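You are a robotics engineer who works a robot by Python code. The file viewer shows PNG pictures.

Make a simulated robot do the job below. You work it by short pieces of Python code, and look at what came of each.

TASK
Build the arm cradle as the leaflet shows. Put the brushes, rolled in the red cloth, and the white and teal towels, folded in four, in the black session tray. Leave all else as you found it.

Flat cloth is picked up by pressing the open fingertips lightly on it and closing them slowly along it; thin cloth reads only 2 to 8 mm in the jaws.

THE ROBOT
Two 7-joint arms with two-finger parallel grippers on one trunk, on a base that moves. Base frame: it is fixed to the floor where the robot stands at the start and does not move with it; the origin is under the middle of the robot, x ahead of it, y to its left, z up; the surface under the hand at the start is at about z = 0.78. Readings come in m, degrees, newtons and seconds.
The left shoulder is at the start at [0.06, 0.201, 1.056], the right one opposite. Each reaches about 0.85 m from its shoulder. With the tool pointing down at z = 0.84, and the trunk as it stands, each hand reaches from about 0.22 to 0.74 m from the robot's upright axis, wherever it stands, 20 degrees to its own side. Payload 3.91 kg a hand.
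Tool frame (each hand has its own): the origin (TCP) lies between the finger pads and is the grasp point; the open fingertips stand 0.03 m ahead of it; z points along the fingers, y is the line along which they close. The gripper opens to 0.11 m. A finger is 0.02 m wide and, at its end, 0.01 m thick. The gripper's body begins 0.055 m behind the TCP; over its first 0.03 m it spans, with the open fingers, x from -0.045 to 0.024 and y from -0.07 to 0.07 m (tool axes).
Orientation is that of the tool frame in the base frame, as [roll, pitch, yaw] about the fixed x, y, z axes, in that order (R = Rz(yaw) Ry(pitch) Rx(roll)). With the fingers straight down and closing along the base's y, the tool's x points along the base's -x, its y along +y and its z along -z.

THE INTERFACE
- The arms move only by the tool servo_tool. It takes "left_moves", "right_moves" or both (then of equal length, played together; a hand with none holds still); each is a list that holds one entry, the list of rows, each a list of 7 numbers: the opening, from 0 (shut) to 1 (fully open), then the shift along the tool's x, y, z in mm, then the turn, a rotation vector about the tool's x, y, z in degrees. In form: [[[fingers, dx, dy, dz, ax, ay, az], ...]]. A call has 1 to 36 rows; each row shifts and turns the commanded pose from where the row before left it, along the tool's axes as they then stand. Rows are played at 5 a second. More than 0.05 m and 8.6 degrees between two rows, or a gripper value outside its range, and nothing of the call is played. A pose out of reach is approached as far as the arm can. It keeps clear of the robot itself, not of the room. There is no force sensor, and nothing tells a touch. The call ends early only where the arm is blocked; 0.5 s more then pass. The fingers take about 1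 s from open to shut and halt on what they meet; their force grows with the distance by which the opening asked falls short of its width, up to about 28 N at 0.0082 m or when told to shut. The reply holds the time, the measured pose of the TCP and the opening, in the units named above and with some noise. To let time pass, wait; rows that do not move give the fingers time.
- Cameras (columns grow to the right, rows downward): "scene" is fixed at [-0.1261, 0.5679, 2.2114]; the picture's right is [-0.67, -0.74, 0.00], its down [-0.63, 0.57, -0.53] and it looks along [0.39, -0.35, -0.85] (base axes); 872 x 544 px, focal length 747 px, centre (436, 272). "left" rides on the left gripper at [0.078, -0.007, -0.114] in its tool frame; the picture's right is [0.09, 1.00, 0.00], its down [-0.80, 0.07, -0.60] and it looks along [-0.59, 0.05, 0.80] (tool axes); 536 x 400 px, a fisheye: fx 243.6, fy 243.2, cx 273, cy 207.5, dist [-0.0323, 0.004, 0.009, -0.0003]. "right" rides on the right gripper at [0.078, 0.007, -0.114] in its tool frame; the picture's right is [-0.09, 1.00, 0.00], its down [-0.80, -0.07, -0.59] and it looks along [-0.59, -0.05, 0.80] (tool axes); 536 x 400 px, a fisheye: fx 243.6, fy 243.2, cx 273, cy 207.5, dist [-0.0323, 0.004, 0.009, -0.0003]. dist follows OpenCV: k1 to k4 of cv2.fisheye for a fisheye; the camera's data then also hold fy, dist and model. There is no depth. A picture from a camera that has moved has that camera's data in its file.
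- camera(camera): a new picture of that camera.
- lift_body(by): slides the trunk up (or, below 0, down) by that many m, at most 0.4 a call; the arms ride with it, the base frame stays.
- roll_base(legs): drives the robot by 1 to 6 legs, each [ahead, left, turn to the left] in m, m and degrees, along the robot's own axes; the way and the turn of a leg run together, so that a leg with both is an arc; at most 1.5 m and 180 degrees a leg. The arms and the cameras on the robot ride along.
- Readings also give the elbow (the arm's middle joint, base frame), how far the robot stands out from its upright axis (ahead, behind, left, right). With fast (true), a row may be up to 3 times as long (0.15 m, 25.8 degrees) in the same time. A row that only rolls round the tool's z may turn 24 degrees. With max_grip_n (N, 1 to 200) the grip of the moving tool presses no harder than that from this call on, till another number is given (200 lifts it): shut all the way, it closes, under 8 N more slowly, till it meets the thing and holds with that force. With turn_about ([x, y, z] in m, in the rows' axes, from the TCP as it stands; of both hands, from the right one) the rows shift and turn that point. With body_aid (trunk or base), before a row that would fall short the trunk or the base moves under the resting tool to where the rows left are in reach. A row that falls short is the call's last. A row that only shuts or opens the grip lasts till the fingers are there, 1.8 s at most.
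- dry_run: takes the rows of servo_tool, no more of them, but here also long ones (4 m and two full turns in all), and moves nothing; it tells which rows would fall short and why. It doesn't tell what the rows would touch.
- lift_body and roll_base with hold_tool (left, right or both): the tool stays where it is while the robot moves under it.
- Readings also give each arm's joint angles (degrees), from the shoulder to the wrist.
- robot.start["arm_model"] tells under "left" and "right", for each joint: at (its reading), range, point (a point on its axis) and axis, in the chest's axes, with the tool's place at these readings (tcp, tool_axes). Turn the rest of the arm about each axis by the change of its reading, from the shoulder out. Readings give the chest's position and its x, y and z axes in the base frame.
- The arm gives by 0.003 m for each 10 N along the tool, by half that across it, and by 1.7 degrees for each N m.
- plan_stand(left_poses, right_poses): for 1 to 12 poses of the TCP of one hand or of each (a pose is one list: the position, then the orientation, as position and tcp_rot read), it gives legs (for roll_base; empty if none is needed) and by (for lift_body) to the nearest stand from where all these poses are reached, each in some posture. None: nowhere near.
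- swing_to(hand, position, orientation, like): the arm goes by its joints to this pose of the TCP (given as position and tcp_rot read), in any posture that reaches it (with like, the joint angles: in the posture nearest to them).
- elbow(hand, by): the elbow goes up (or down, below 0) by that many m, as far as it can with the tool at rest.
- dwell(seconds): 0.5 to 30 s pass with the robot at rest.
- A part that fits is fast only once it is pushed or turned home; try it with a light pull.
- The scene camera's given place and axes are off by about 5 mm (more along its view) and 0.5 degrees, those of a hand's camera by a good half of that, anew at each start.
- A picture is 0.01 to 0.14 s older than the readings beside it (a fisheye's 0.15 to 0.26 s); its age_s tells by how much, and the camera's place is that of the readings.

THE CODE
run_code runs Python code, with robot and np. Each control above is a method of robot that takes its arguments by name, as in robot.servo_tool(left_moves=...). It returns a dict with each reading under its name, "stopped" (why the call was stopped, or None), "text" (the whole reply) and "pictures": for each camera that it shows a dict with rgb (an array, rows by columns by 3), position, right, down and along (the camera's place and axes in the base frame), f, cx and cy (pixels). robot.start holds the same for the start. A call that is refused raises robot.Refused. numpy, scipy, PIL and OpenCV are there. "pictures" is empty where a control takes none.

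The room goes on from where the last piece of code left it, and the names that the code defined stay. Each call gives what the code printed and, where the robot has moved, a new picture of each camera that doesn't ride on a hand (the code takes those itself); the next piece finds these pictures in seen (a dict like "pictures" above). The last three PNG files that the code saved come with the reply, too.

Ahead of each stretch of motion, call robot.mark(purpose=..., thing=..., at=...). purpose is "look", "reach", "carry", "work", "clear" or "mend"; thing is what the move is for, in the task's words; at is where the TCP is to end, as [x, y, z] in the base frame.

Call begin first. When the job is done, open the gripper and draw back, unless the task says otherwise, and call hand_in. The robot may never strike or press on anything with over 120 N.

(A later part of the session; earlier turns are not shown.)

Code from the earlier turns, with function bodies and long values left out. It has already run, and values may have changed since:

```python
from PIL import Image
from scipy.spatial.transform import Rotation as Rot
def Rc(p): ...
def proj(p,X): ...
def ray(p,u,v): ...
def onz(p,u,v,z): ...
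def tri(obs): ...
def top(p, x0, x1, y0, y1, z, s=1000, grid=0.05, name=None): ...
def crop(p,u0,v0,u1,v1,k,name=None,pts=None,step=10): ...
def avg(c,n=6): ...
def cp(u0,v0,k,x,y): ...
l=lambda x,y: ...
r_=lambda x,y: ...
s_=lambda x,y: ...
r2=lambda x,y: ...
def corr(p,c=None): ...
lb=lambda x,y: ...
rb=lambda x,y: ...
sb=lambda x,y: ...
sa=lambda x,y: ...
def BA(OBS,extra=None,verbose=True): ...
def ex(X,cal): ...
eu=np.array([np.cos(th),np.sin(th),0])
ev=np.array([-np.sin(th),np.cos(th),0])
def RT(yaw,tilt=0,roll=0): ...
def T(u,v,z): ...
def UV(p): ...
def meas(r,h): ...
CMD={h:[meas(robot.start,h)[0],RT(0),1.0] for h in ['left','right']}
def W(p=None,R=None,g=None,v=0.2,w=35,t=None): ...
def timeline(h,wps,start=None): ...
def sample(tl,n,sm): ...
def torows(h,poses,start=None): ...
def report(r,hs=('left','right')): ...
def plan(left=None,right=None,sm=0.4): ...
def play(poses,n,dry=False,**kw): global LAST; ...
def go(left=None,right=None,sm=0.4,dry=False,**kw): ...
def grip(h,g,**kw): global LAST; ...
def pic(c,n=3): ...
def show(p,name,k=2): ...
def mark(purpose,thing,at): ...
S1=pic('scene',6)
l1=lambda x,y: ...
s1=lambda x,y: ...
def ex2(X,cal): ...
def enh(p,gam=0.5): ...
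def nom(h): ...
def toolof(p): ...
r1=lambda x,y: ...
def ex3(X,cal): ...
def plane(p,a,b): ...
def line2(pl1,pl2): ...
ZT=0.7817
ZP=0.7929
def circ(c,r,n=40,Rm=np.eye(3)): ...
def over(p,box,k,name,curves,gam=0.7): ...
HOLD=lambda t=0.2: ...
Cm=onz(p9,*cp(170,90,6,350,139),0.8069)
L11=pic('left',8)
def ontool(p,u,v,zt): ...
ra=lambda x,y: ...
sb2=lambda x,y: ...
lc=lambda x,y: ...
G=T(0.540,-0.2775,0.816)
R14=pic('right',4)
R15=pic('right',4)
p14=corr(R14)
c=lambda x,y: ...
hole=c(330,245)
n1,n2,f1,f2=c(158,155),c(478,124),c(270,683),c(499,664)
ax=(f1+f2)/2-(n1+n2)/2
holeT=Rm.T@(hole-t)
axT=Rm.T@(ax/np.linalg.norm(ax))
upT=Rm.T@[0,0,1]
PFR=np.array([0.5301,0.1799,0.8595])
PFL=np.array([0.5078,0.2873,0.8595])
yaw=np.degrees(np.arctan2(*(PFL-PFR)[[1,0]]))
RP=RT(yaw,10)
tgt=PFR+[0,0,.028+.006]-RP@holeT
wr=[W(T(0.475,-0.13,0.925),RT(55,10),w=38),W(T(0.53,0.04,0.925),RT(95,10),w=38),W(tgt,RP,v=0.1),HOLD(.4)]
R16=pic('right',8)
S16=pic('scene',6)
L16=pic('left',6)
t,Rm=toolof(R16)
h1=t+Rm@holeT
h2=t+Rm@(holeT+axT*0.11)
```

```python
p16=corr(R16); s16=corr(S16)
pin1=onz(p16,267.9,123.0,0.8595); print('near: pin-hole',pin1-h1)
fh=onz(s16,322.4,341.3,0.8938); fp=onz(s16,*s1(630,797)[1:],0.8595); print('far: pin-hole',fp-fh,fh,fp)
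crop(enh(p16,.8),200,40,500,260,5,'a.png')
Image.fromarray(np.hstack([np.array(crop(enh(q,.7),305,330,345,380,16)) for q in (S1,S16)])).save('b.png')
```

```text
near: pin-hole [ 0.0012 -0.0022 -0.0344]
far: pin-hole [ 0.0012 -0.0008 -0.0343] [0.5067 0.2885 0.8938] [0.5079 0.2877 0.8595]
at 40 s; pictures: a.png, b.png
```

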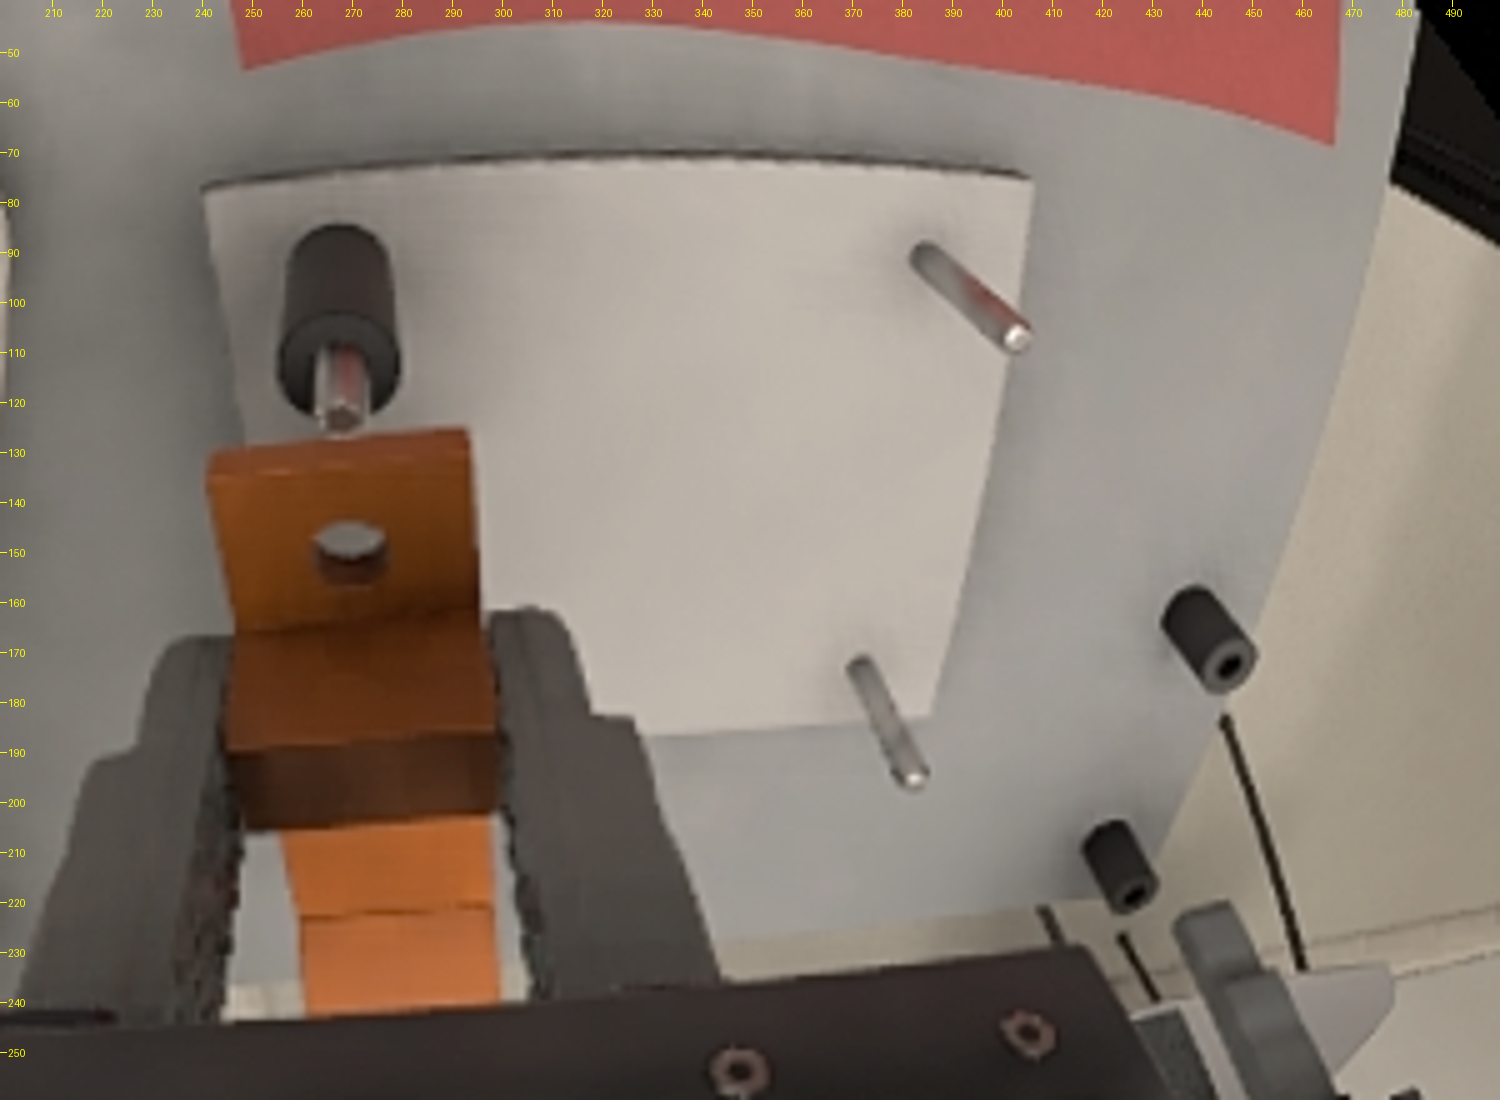

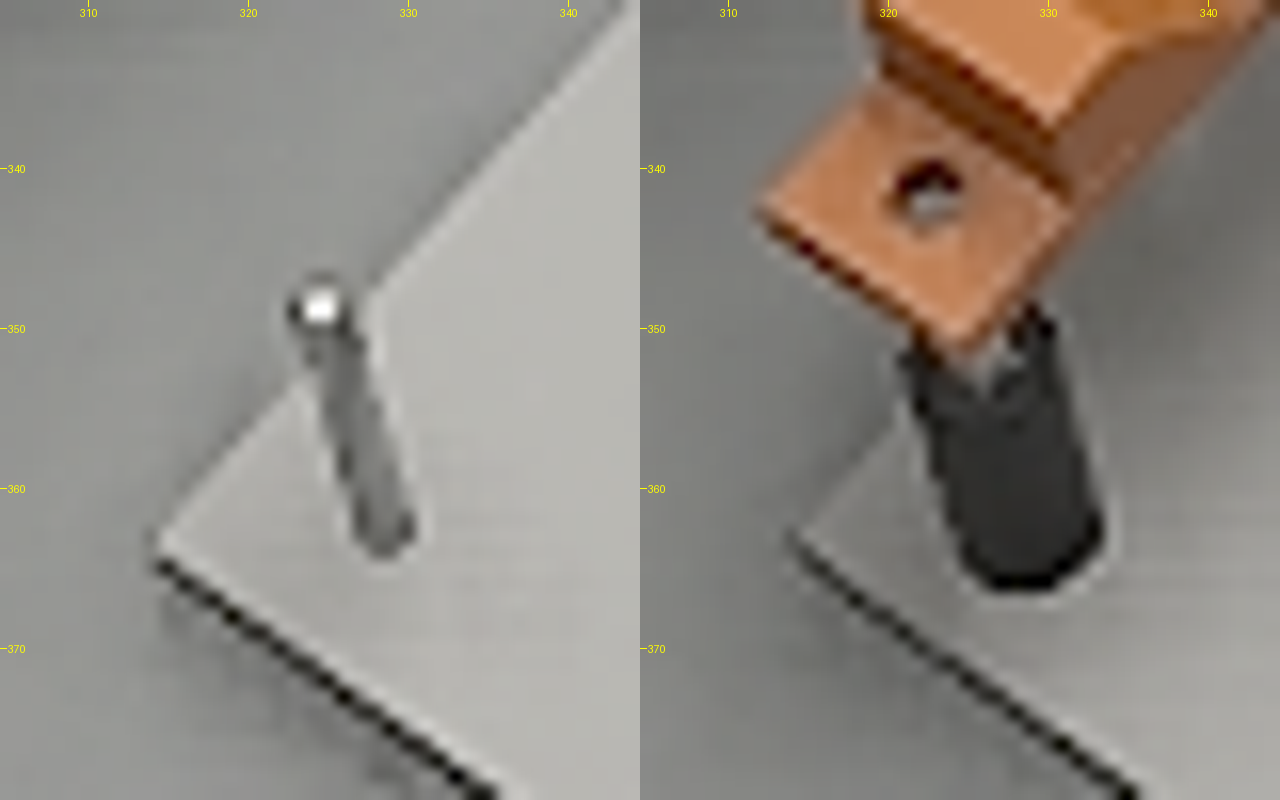

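```python
nr=onz(p16,*cp(200,40,5,1017,338),.835); nl=onz(p16,*cp(200,40,5,914,777),.835)
print(nr,nl,np.degrees(np.arctan2(*(nl-nr)[[1,0]])),np.degrees(np.arctan2(*(pin1-nr)[[1,0]]))+90,np.degrees(np.arctan2(*(h2-h1)[[1,0]])))
p=CMD['right'][0]+[0.0012,-0.0018,0]
r=go(right=[W(p-[0,0,.02],v=0.07),W(p-[0,0,.035],v=0.025),HOLD()])
R17=pic('right',6); S17=pic('scene',6)
a=crop(enh(R17,.7),225,95,315,185,8);b=crop(enh(S17,.7),305,325,350,370,16)
Image.fromarray(np.hstack([np.array(a),np.array(b)])).save('a.png')
```

```text
[0.4151 0.1522 0.835 ] [0.3945 0.2585 0.835 ] 100.97550951320227 101.99362265244454 101.6215907301525
right p [0.5264 0.1953 0.8865] uv [0.5568 0.0719] err mm [-0.9 -0.5 -0.2] rot err [-0.18 -0.14 -0.35] w 0.0313 elbow [0.3561, -0.0843, 1.174] q [-26.8, 78.1, 25.7, 47.7, -35.5, 68.1, -49.8]
t 41.7 stopped None chest [0.0024, 0.0019, 1.0547]
at 42 s; pictures: scene, a.png
```

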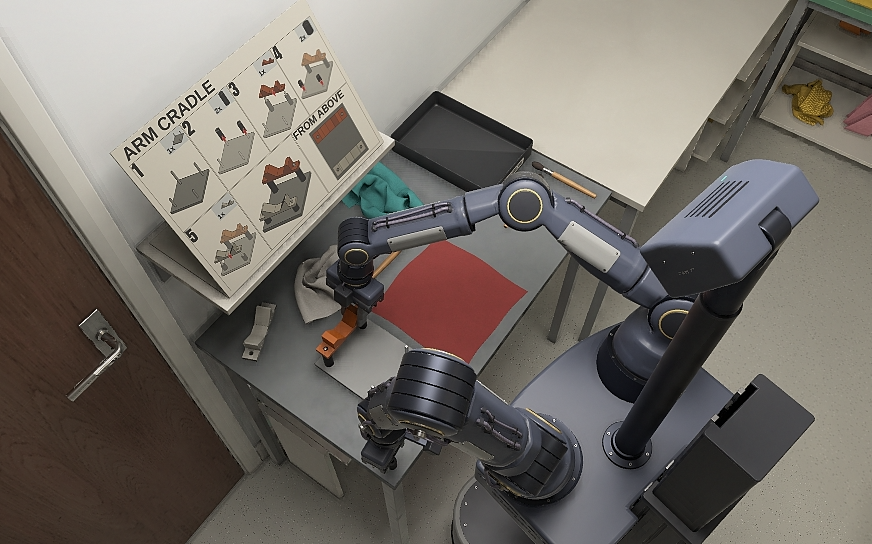

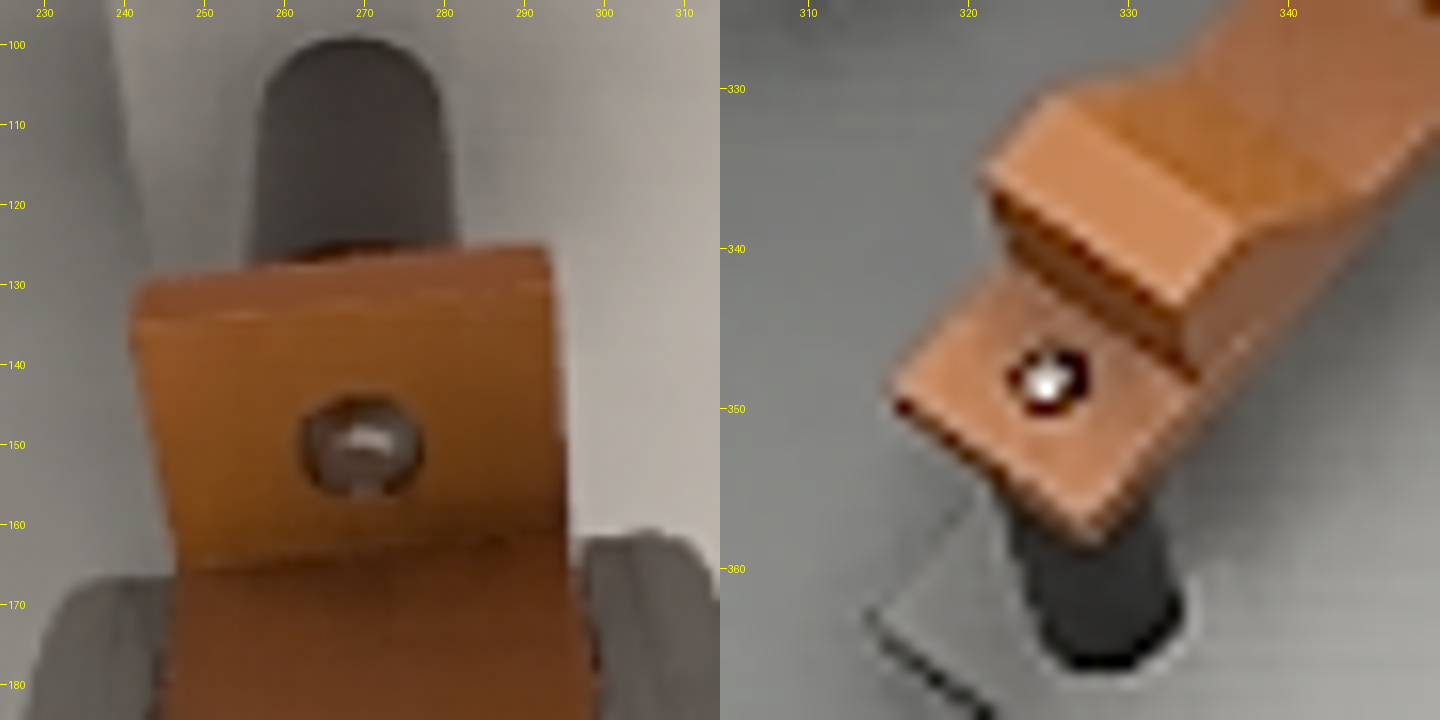

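```python
p=CMD['right'][0].copy()
r=go(right=[W([p[0],p[1],0.8738],v=0.025),HOLD()])
R18=pic('right',6); S18=pic('scene',6)
a=crop(enh(R18,.7),225,95,315,185,8);b=crop(enh(S18,.7),305,325,350,370,16)
Image.fromarray(np.hstack([np.array(a),np.array(b)])).save('a.png')
top(corr(S1),0.25,0.95,-0.55,0.5,ZT+.005,1300,name='b.png')
```

```text
right p [0.5269 0.1944 0.8781] uv [0.5571 0.0709] err mm [-0.4 -1.4  4.3] rot err [-0.02  0.1  -0.31] w 0.0313 elbow [0.3581, -0.0816, 1.1665] q [-26.6, 79.2, 25.5, 47.3, -35.5, 67.4, -50.0]
t 42.9 stopped None chest [0.0011, 0.0007, 1.0558]
at 43 s; pictures: scene, a.png, b.png
```

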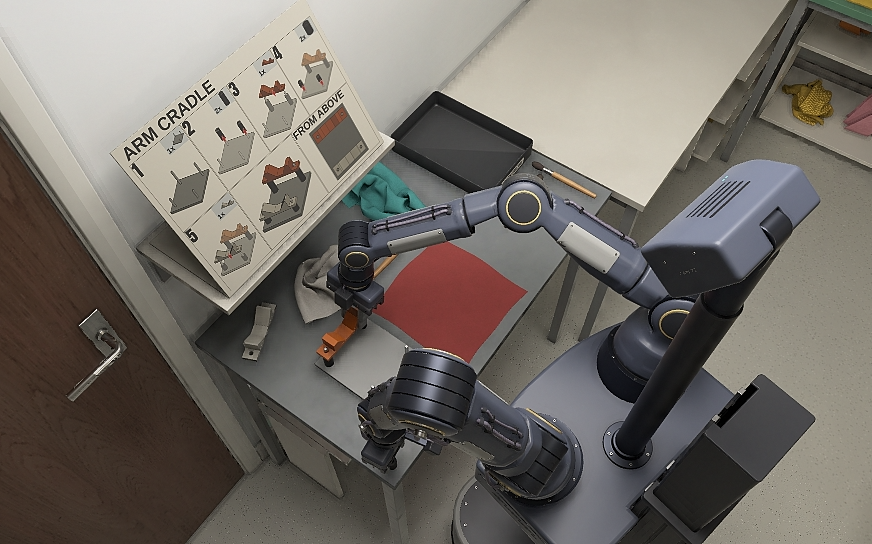

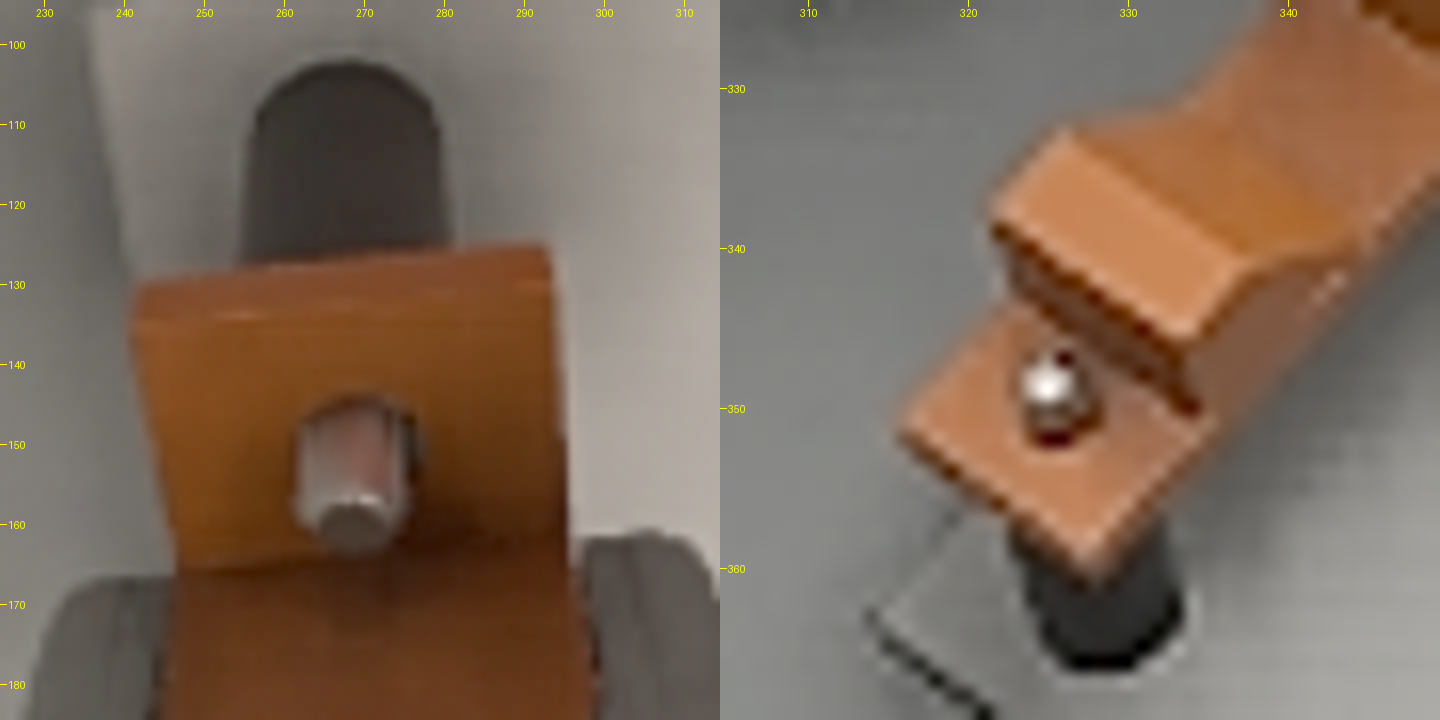

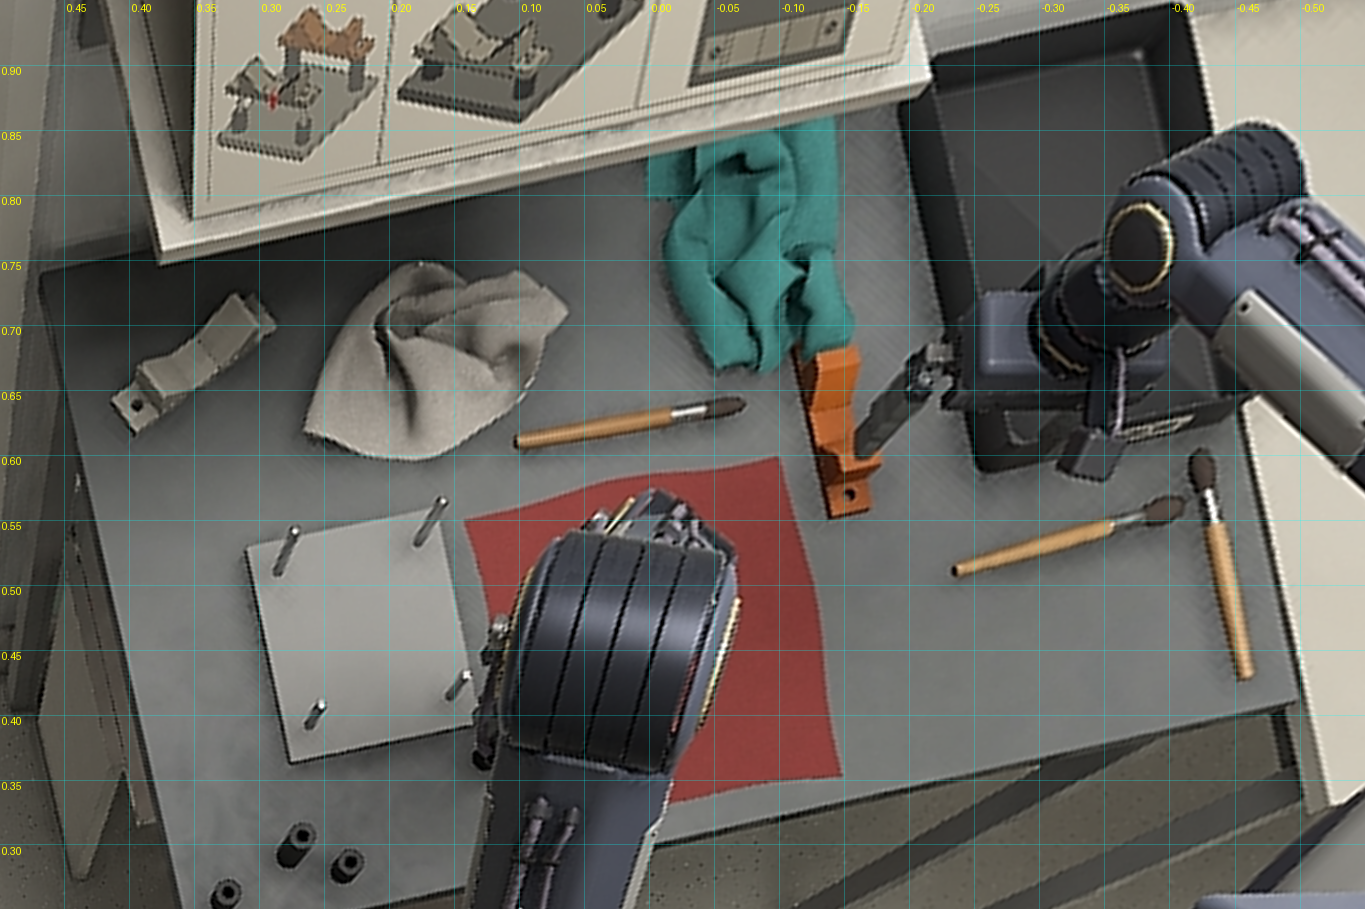

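```python
p=CMD['right'][0].copy()
mark('clear','orange saddle of the arm cradle',T(0.58,-0.125,0.86))
go(right=[W(p+[0,0,.003],g=0.5,t=0.6),HOLD(.2)],sm=0.2)
b1=(np.array([0.6108,0.103,0])+np.array([0.638,-0.0733,0]))/2; b1yaw=np.degrees(np.arctan2(0.103+0.0733,0.6108-0.638)); print(b1,UV(b1),b1yaw)
wr=[W(p+[0,0,.047]-ev*.006,v=0.13),W(T(0.555,-0.03,0.915)),W(T(0.57,-0.11,0.865),RT(b1yaw),0.4),W(b1+[0,0,0.852],v=0.12),HOLD(.2)]
go(right=wr)
L19=pic('left',4)
crop(enh(L19,.7),230,120,310,190,10,'a.png')
R19=pic('right',4); show(R19,'r.png')
```

```text
right p [0.5277 0.1946 0.876 ] uv [0.558  0.0709] err mm [ 0.4 -1.2 -0.8] rot err [-0.24  0.15 -0.3 ] w 0.0546 elbow [0.3592, -0.0807, 1.1666] q [-26.6, 79.2, 25.4, 47.5, -35.4, 67.4, -50.0]
t 44.5 stopped None chest [0.0027, 0.0018, 1.0552]
[0.6244 0.0148 0.    ] [ 0.6117 -0.126   0.    ] 98.77058189177733
right p [0.6242 0.0155 0.8519] uv [ 0.6117 -0.1253] err mm [-0.2  0.7 -0.1] rot err [-0.11  0.08 -0.17] w 0.0442 elbow [0.3806, -0.1571, 1.1528] q [-12.7, 76.9, 19.9, 44.1, -40.6, 72.6, -63.1]
t 47.4 stopped None chest [0.0029, 0.0014, 1.0555]
at 47 s; pictures: scene, a.png, r.png
```

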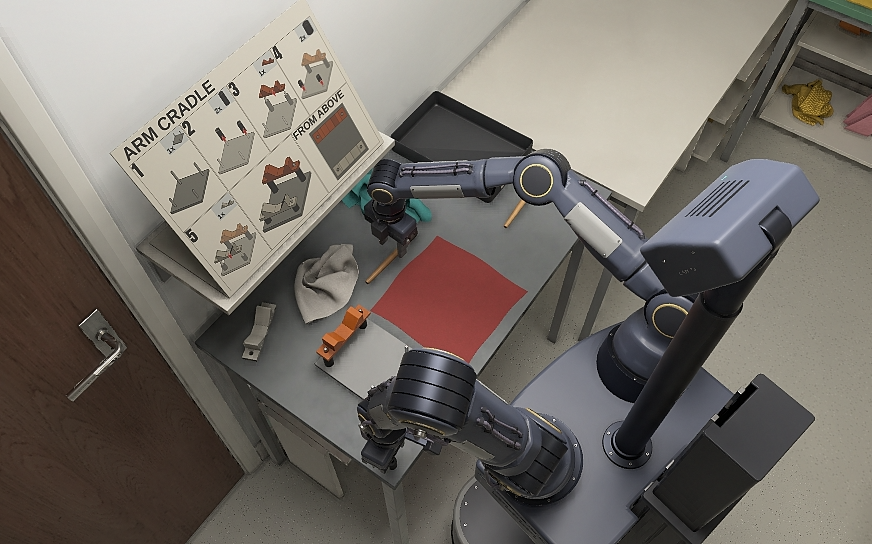

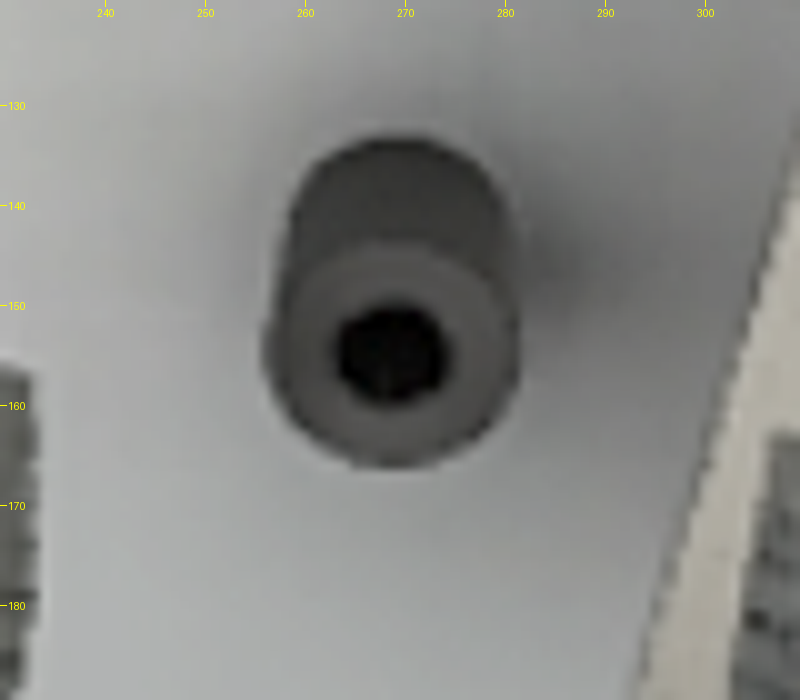

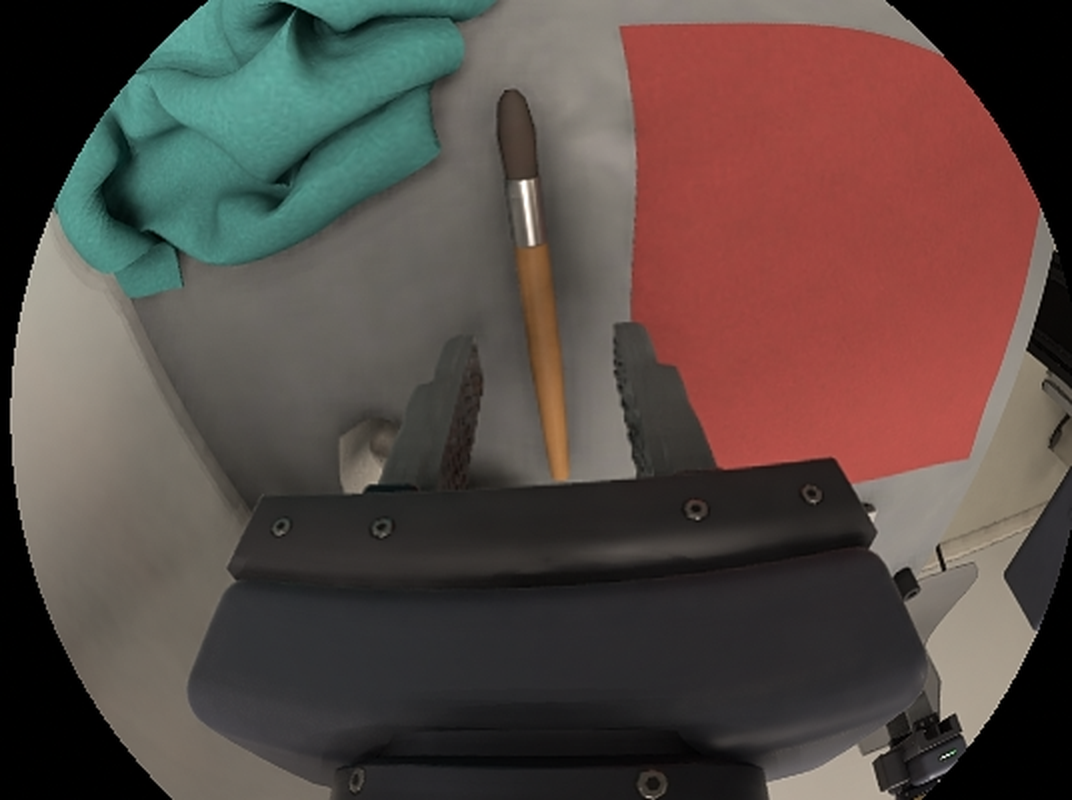

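```python
t,Rm=toolof(L19); Dm=onz(corr(L19),268.7,155.0,0.8069); d=Dm-t; p=CMD['left'][0]; print(d)
mark('reach','short spacer of the arm cradle',[p[0]+d[0],p[1]+d[1],0.8165])
go(left=[W([p[0]+d[0],p[1]+d[1],0.8165],v=0.08)])
r=grip('left',0.0); zg=r['left_position'][2]
L20=pic('left',4); t,Rm=toolof(L20); ztop=t[2]-0.8069; print(t,ztop)
PNL=np.array([0.3900,0.2632,0.835]); PNR=np.array([0.4124,0.1555,0.835])
tgt=np.r_[PNL[:2]+[.001,0],0.902]
mark('carry','short spacer of the arm cradle',[tgt[0],tgt[1],zg+.011])
p=CMD['left'][0]
go(left=[W([p[0]+.01,p[1]-.005,0.885],v=0.15),W(tgt,RT(13),v=0.17),HOLD(.4)])
L21=pic('left',8); t,Rm=toolof(L21); h=np.array([0,0,ztop])
over(corr(L21),(240,110,300,215),11,'a.png',[circ([PNL[0],PNL[1],ZP],.004),circ(PNL,.004),circ(t+Rm@h,.0095),circ(t+Rm@h,.0045),circ(t+Rm@(h+[0,0,.0252]),.0095)])
```

```text
[ 0.0019 -0.     -0.0606]
left p [0.2599 0.3262 0.8165] uv [0.3266 0.2594] err mm [-0.6 -0.   0. ] rot err [-0.09 -0.03  0.  ] w 0.0459 elbow [0.2074, 0.3305, 1.3311] q [9.8, 26.4, -26.0, 137.9, -38.0, 8.9, 24.7]
t 48.8 stopped None chest [0.0031, 0.0014, 1.0555]
left p [0.2602 0.326  0.8169] uv [0.3269 0.2591] err mm [-0.3 -0.2  0.4] rot err [-0.16  0.15  0.  ] w 0.018 elbow [0.2064, 0.3301, 1.3274] q [10.2, 26.3, -25.5, 137.7, -37.8, 9.4, 24.5]
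t 49.8 stopped None chest [0.0029, 0.0013, 1.0555]
[0.259  0.3264 0.8173] 0.010435952494083356
left p [0.3897 0.2614 0.903 ] uv [0.4385 0.167 ] err mm [-1.3 -1.8  1. ] rot err [-0.17  0.27  0.1 ] w 0.018 elbow [0.1937, 0.3042, 1.3482] q [-1.8, 23.2, -10.3, 117.5, -25.2, 39.9, 25.1]
t 52.1 stopped None chest [0.0032, 0.0013, 1.0555]
at 52 s; pictures: scene, a.png
```

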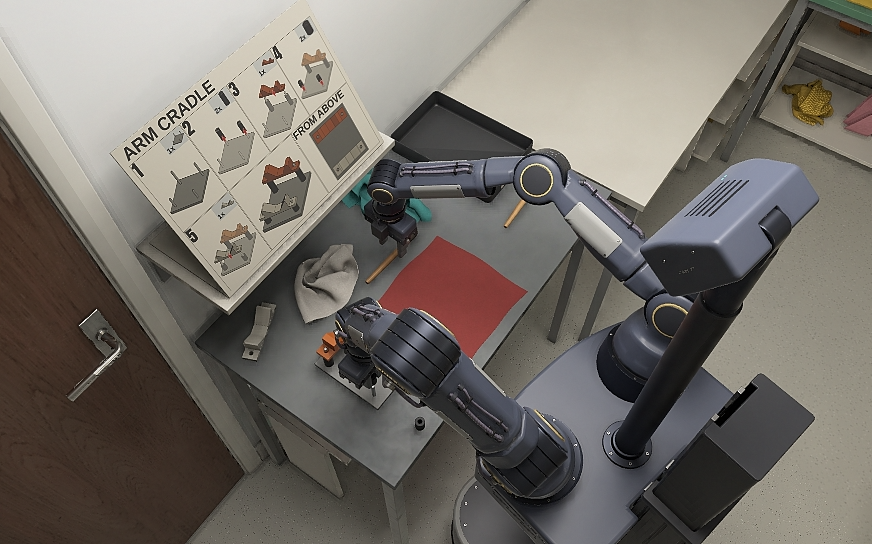

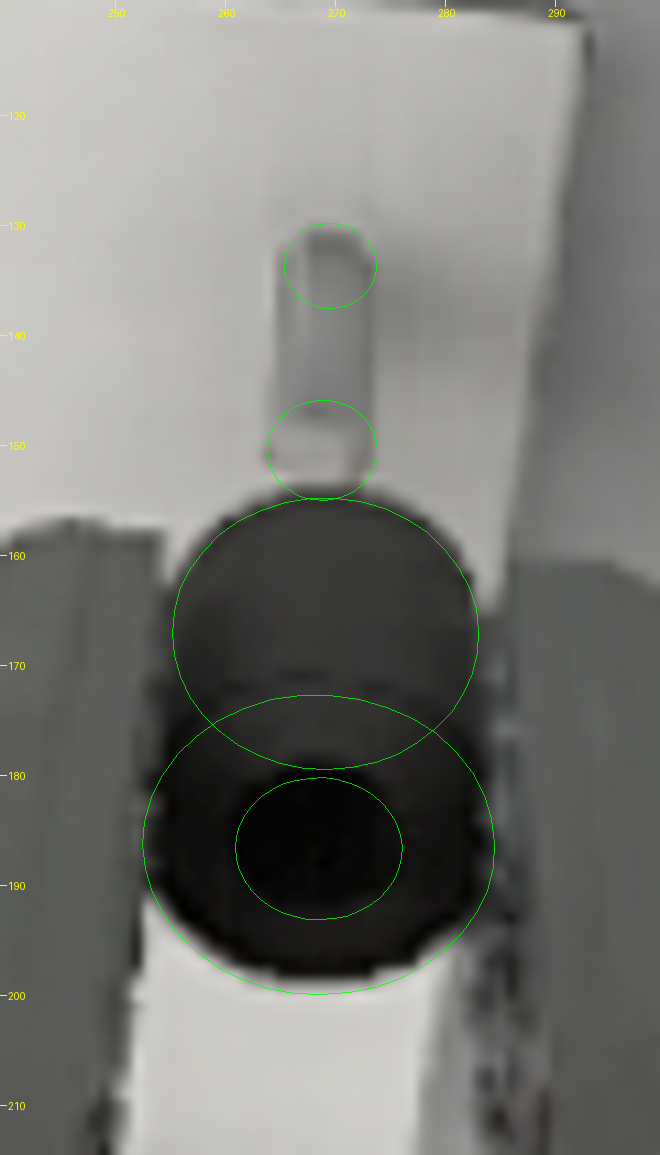

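```python
def insert(Lp,bore,ztop,length,ptop,pbase,zpin,zseat):
    h=ontool(Lp,*bore,ztop); q=corr(Lp); t,Rm=toolof(Lp)
    pt=onz(q,*ptop,zpin); pb=onz(q,*pbase,ZP); bot=t+Rm@(h+[0,0,length]); d=(pt+pb)/2-bot; gap=bot[2]-zpin
    print('held',h,pt,pb,'d',d,'gap',gap)
    assert np.hypot(*d[:2])<0.006
    p=CMD['left'][0]+[d[0],d[1],0]
    r=go(left=[W(p-[0,0,gap-.01],v=0.08),W(p-[0,0,gap+.007],v=0.03)])
    if r['left_position'][2]-CMD['left'][0][2]<0.003:
        r=go(left=[W([p[0],p[1],zseat+.006],v=0.07),W([p[0],p[1],zseat-.003],v=0.03)])
    L=pic('left',4); crop(enh(L,.7),230,135,310,235,8,'a.png'); return r
r=insert(L21,(268.4,185.2),ztop,.0252,(268.7,150.6),(269.2,134.0),.835,zg+.0112)
```

```text
held [ 0.0011 -0.0001  0.0104] [0.3901 0.2632 0.835 ] [0.3904 0.263  0.7929] d [ 0.0025 -0.0001 -0.0534] gap 0.03230921803091247
left p [0.3922 0.2622 0.8638] uv [0.4411 0.1673] err mm [-1.3 -0.9  1.1] rot err [-0.11  0.49  0.1 ] w 0.018 elbow [0.2297, 0.3002, 1.3311] q [-0.5, 29.6, -11.5, 117.6, -26.5, 33.1, 26.0]
t 53.7 stopped None chest [0.0031, 0.0019, 1.0553]
left p [0.3932 0.2624 0.8306] uv [0.4421 0.1672] err mm [-0.3 -0.7  5.5] rot err [-0.05  0.19  0.2 ] w 0.018 elbow [0.2576, 0.2977, 1.3133] q [0.4, 35.4, -13.1, 117.5, -27.9, 26.7, 27.2]
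t 55.0 stopped None chest [0.0029, 0.0018, 1.0555]
at 55 s; pictures: scene, a.png
```

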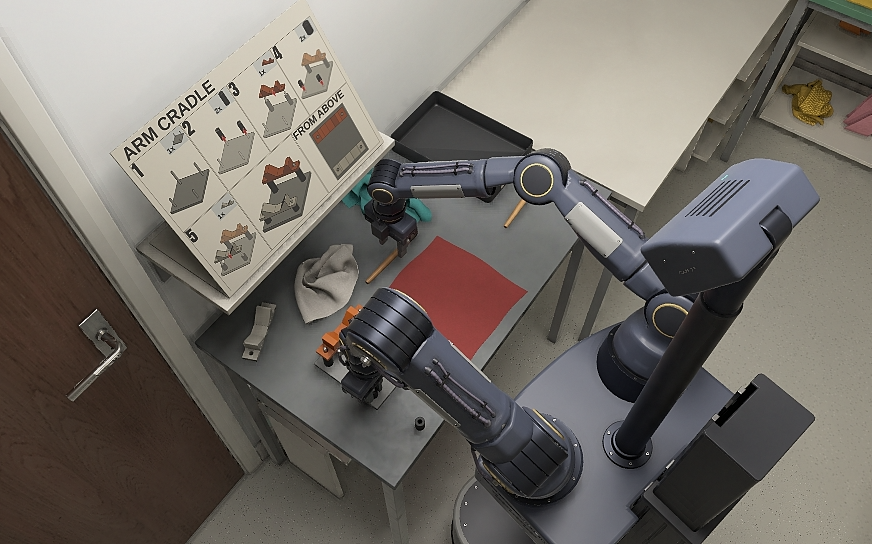

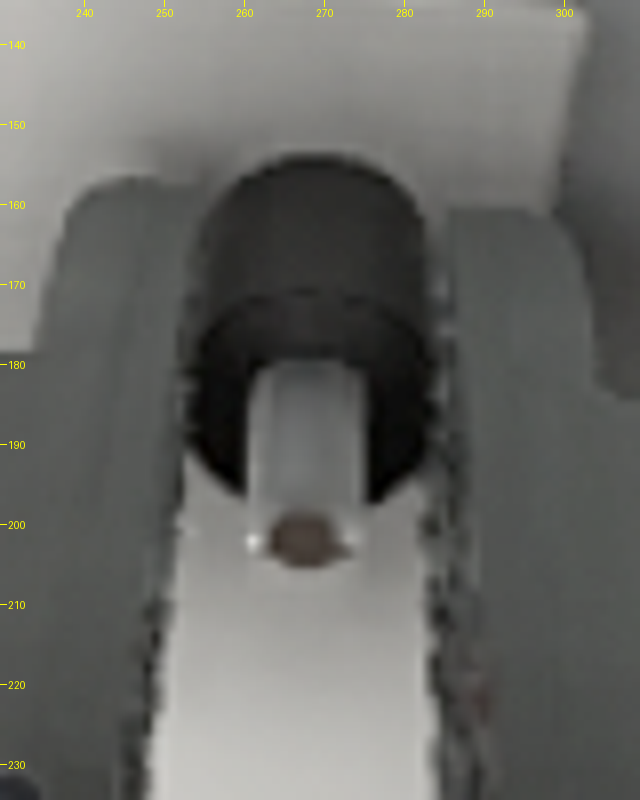

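```python
p=CMD['left'][0].copy()
mark('clear','short spacer of the arm cradle',[p[0],p[1],0.88])
go(left=[W(p+[0,0,.004],g=0.42,t=0.6),HOLD(.2)],sm=0.2)
wl=[W([p[0],p[1],0.885],v=0.15),W([Cm[0]+.015,Cm[1],0.88],RT(13),v=0.2),W([Cm[0]+.003,Cm[1]+.001,0.862],v=0.1),HOLD(.4)]
go(left=wl,dry=True)
mark('reach','second short spacer of the arm cradle',[Cm[0],Cm[1],0.8165])
go(left=wl)
L22=pic('left',4)
crop(enh(L22,.7),230,120,310,190,10,'a.png')
```

```text
left p [0.3936 0.2619 0.8306] uv [0.4424 0.1666] err mm [ 0.1 -1.2  1.5] rot err [-0.04  0.19 -0.2 ] w 0.0469 elbow [0.2551, 0.2979, 1.3167] q [0.3, 35.3, -13.0, 117.6, -27.9, 26.9, 27.0]
t 56.4 stopped None chest [0.0035, 0.002, 1.0553]
every row is in reach
left p [0.2813 0.2339 0.8634] uv [0.3267 0.1646] err mm [-1.3 -0.8  1.4] rot err [-0.04  0.19 -0.2 ] w 0.0469 elbow [0.1795, 0.294, 1.3608] q [-9.0, 21.2, -17.6, 140.2, -39.5, 21.7, 42.6]
t 58.5 stopped None chest [0.0032, 0.002, 1.0557]
at 59 s; pictures: scene, a.png
```

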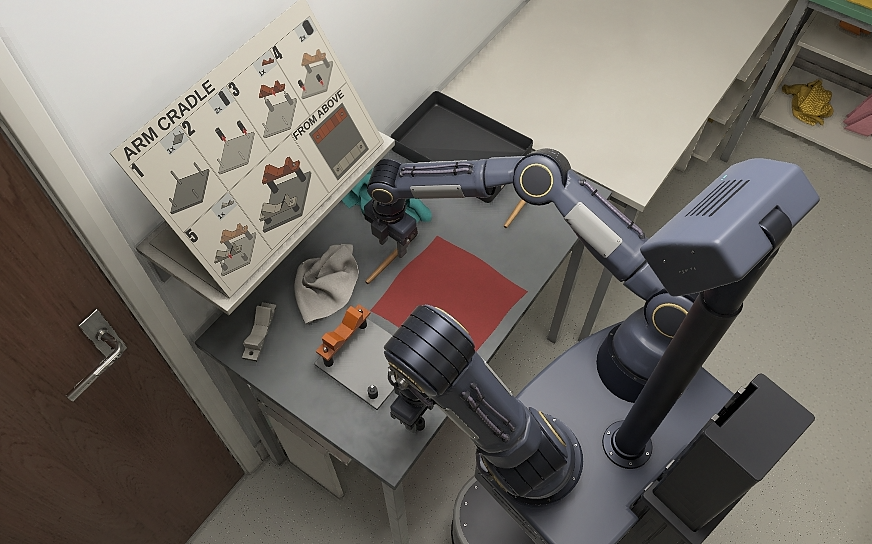

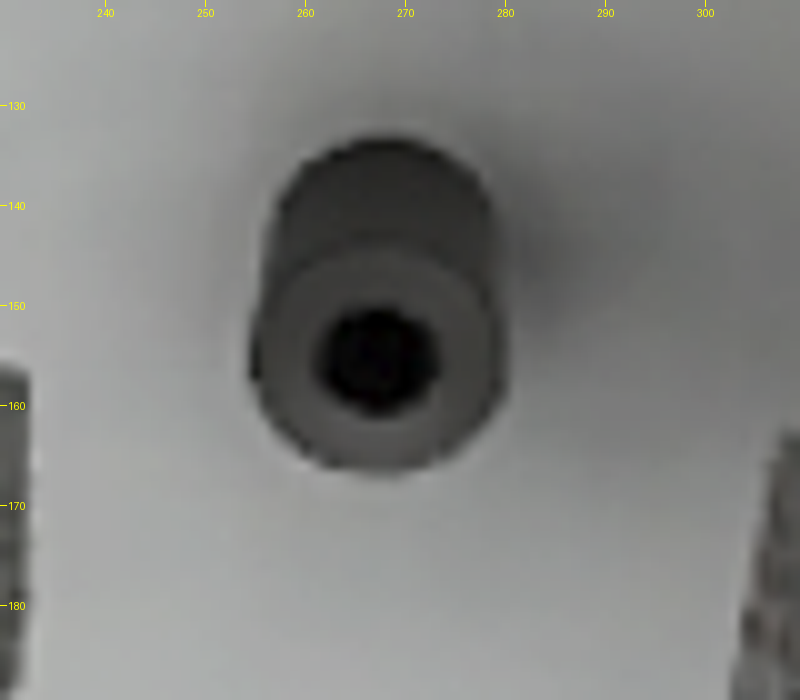

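```python
t,Rm=toolof(L22); Cm=onz(corr(L22),267.2,155.5,0.8069); d=Cm-t; p=CMD['left'][0]; print(d)
go(left=[W([p[0]+d[0],p[1]+d[1],0.8165],v=0.08)])
r=grip('left',0.0); zg=r['left_position'][2]
L23=pic('left',2); t,Rm=toolof(L23); ztop=t[2]-0.8069; print(t,ztop)
tgt=np.r_[PNR[:2]+[.002,0],0.902]
mark('carry','second short spacer of the arm cradle',[tgt[0],tgt[1],zg+.012])
p=CMD['left'][0]
go(left=[W([p[0]+.01,p[1]-.005,0.885],v=0.15),W(tgt,RT(13),v=0.17),HOLD(.4)])
L24=pic('left',8); t,Rm=toolof(L24); h=np.array([0,0,ztop])
over(corr(L24),(240,110,300,215),11,'a.png',[circ([PNR[0],PNR[1],ZP],.004),circ(PNR,.004),circ(t+Rm@h,.0095),circ(t+Rm@h,.0045),circ(t+Rm@(h+[0,0,.0252]),.0095)])
print(proj(corr(L24),[PNR,[PNR[0],PNR[1],ZP],t+Rm@h]))
```

```text
[ 0.001  -0.0015 -0.0571]
left p [0.2832 0.2322 0.8172] uv [0.3282 0.1625] err mm [-0.5 -1.   0.7] rot err [-0.04  0.19 -0.2 ] w 0.0469 elbow [0.2463, 0.2598, 1.3358] q [-12.6, 34.3, -25.4, 139.6, -45.1, 8.2, 49.0]
t 59.9 stopped None chest [0.0033, 0.0019, 1.0557]
left p [0.2828 0.2324 0.8173] uv [0.3278 0.1628] err mm [-0.9 -0.8  0.8] rot err [ 0.05  0.22 -0.2 ] w 0.0183 elbow [0.2438, 0.2534, 1.331] q [-13.6, 34.5, -26.4, 139.9, -45.4, 7.7, 49.5]
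t 60.8 stopped None chest [0.0033, 0.0018, 1.0557]
[0.2818 0.231  0.819 ] 0.012149261184817406
left p [0.4149 0.1544 0.9032] uv [0.439  0.0571] err mm [ 0.5 -1.1  1.2] rot err [-0.19 -0.04 -0.2 ] w 0.0183 elbow [0.2323, 0.2544, 1.3425] q [-15.3, 31.6, -6.6, 113.4, -25.2, 41.3, 42.3]
t 63.1 stopped None chest [0.0034, 0.0018, 1.0557]
[[270.1748 149.8178]
 [270.7051 132.9292]
 [268.5011 185.2646]]
at 63 s; pictures: scene, a.png
```

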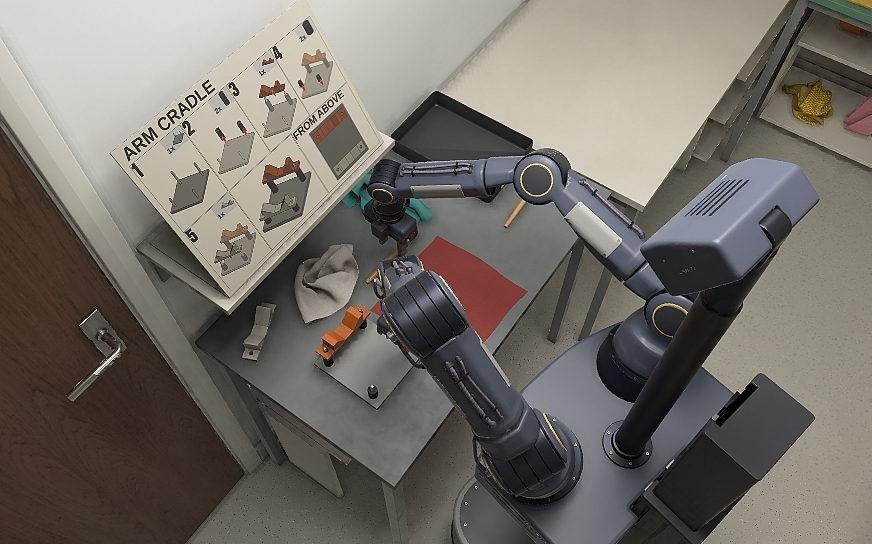

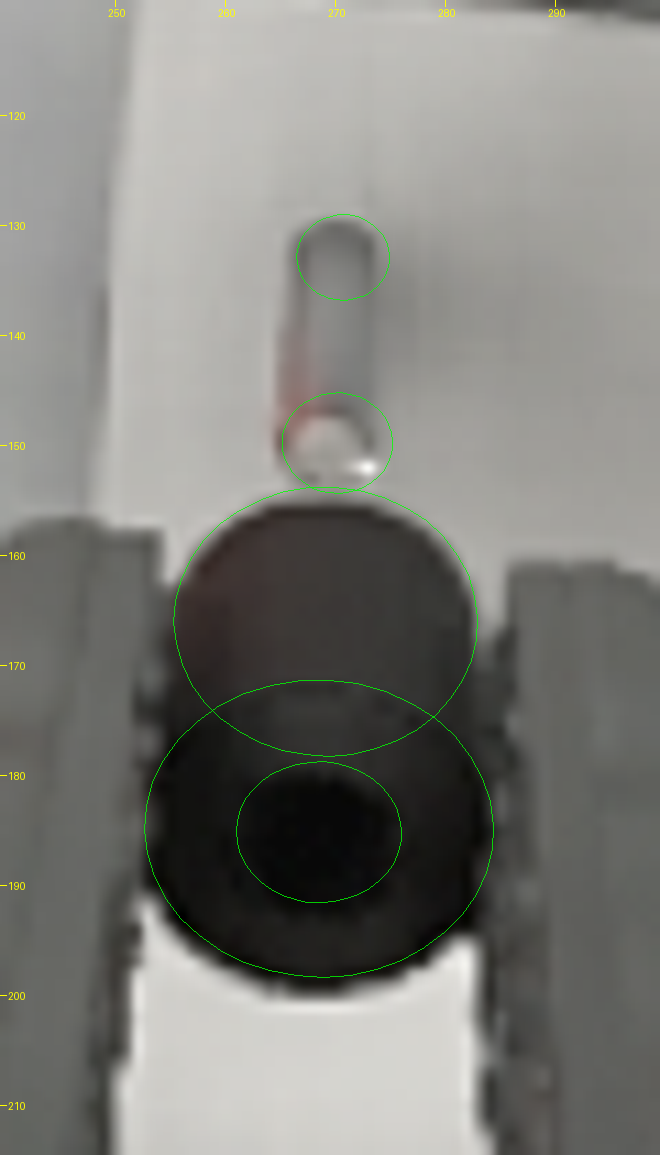

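```python
r=insert(L24,(268.4,186.5),0.011,.0252,(269.3,150.2),(270.0,133.3),.835,zg+.0125)
S25=pic('scene',6)
crop(enh(S25,.7),235,295,285,367,14,'b.png')
crop(enh(L11,.8),240,195,340,250,12,'c.png')
```

```text
held [-0.0002 -0.      0.011 ] [0.4129 0.1549 0.835 ] [0.413  0.155  0.7929] d [ 0.0004 -0.0001 -0.0519] gap 0.030887974407937446
left p [0.4139 0.1543 0.8657] uv [0.438  0.0572] err mm [-0.9 -1.1  1.6] rot err [-0.12  0.08 -0.2 ] w 0.0183 elbow [0.2533, 0.249, 1.329] q [-13.6, 37.1, -6.9, 114.0, -28.1, 35.2, 44.8]
t 64.6 stopped None chest [0.0035, 0.0018, 1.0558]
left p [0.4124 0.1532 0.8292] uv [0.4363 0.0565] err mm [-2.4 -2.2  2.4] rot err [-0.1  -0.02 -0.2 ] w 0.0183 elbow [0.2831, 0.2362, 1.3095] q [-13.2, 42.6, -8.8, 114.0, -29.7, 29.3, 46.1]
t 65.9 stopped None chest [0.0025, -0.0004, 1.0566]
at 66 s; pictures: scene, a.png, b.png, c.png
```

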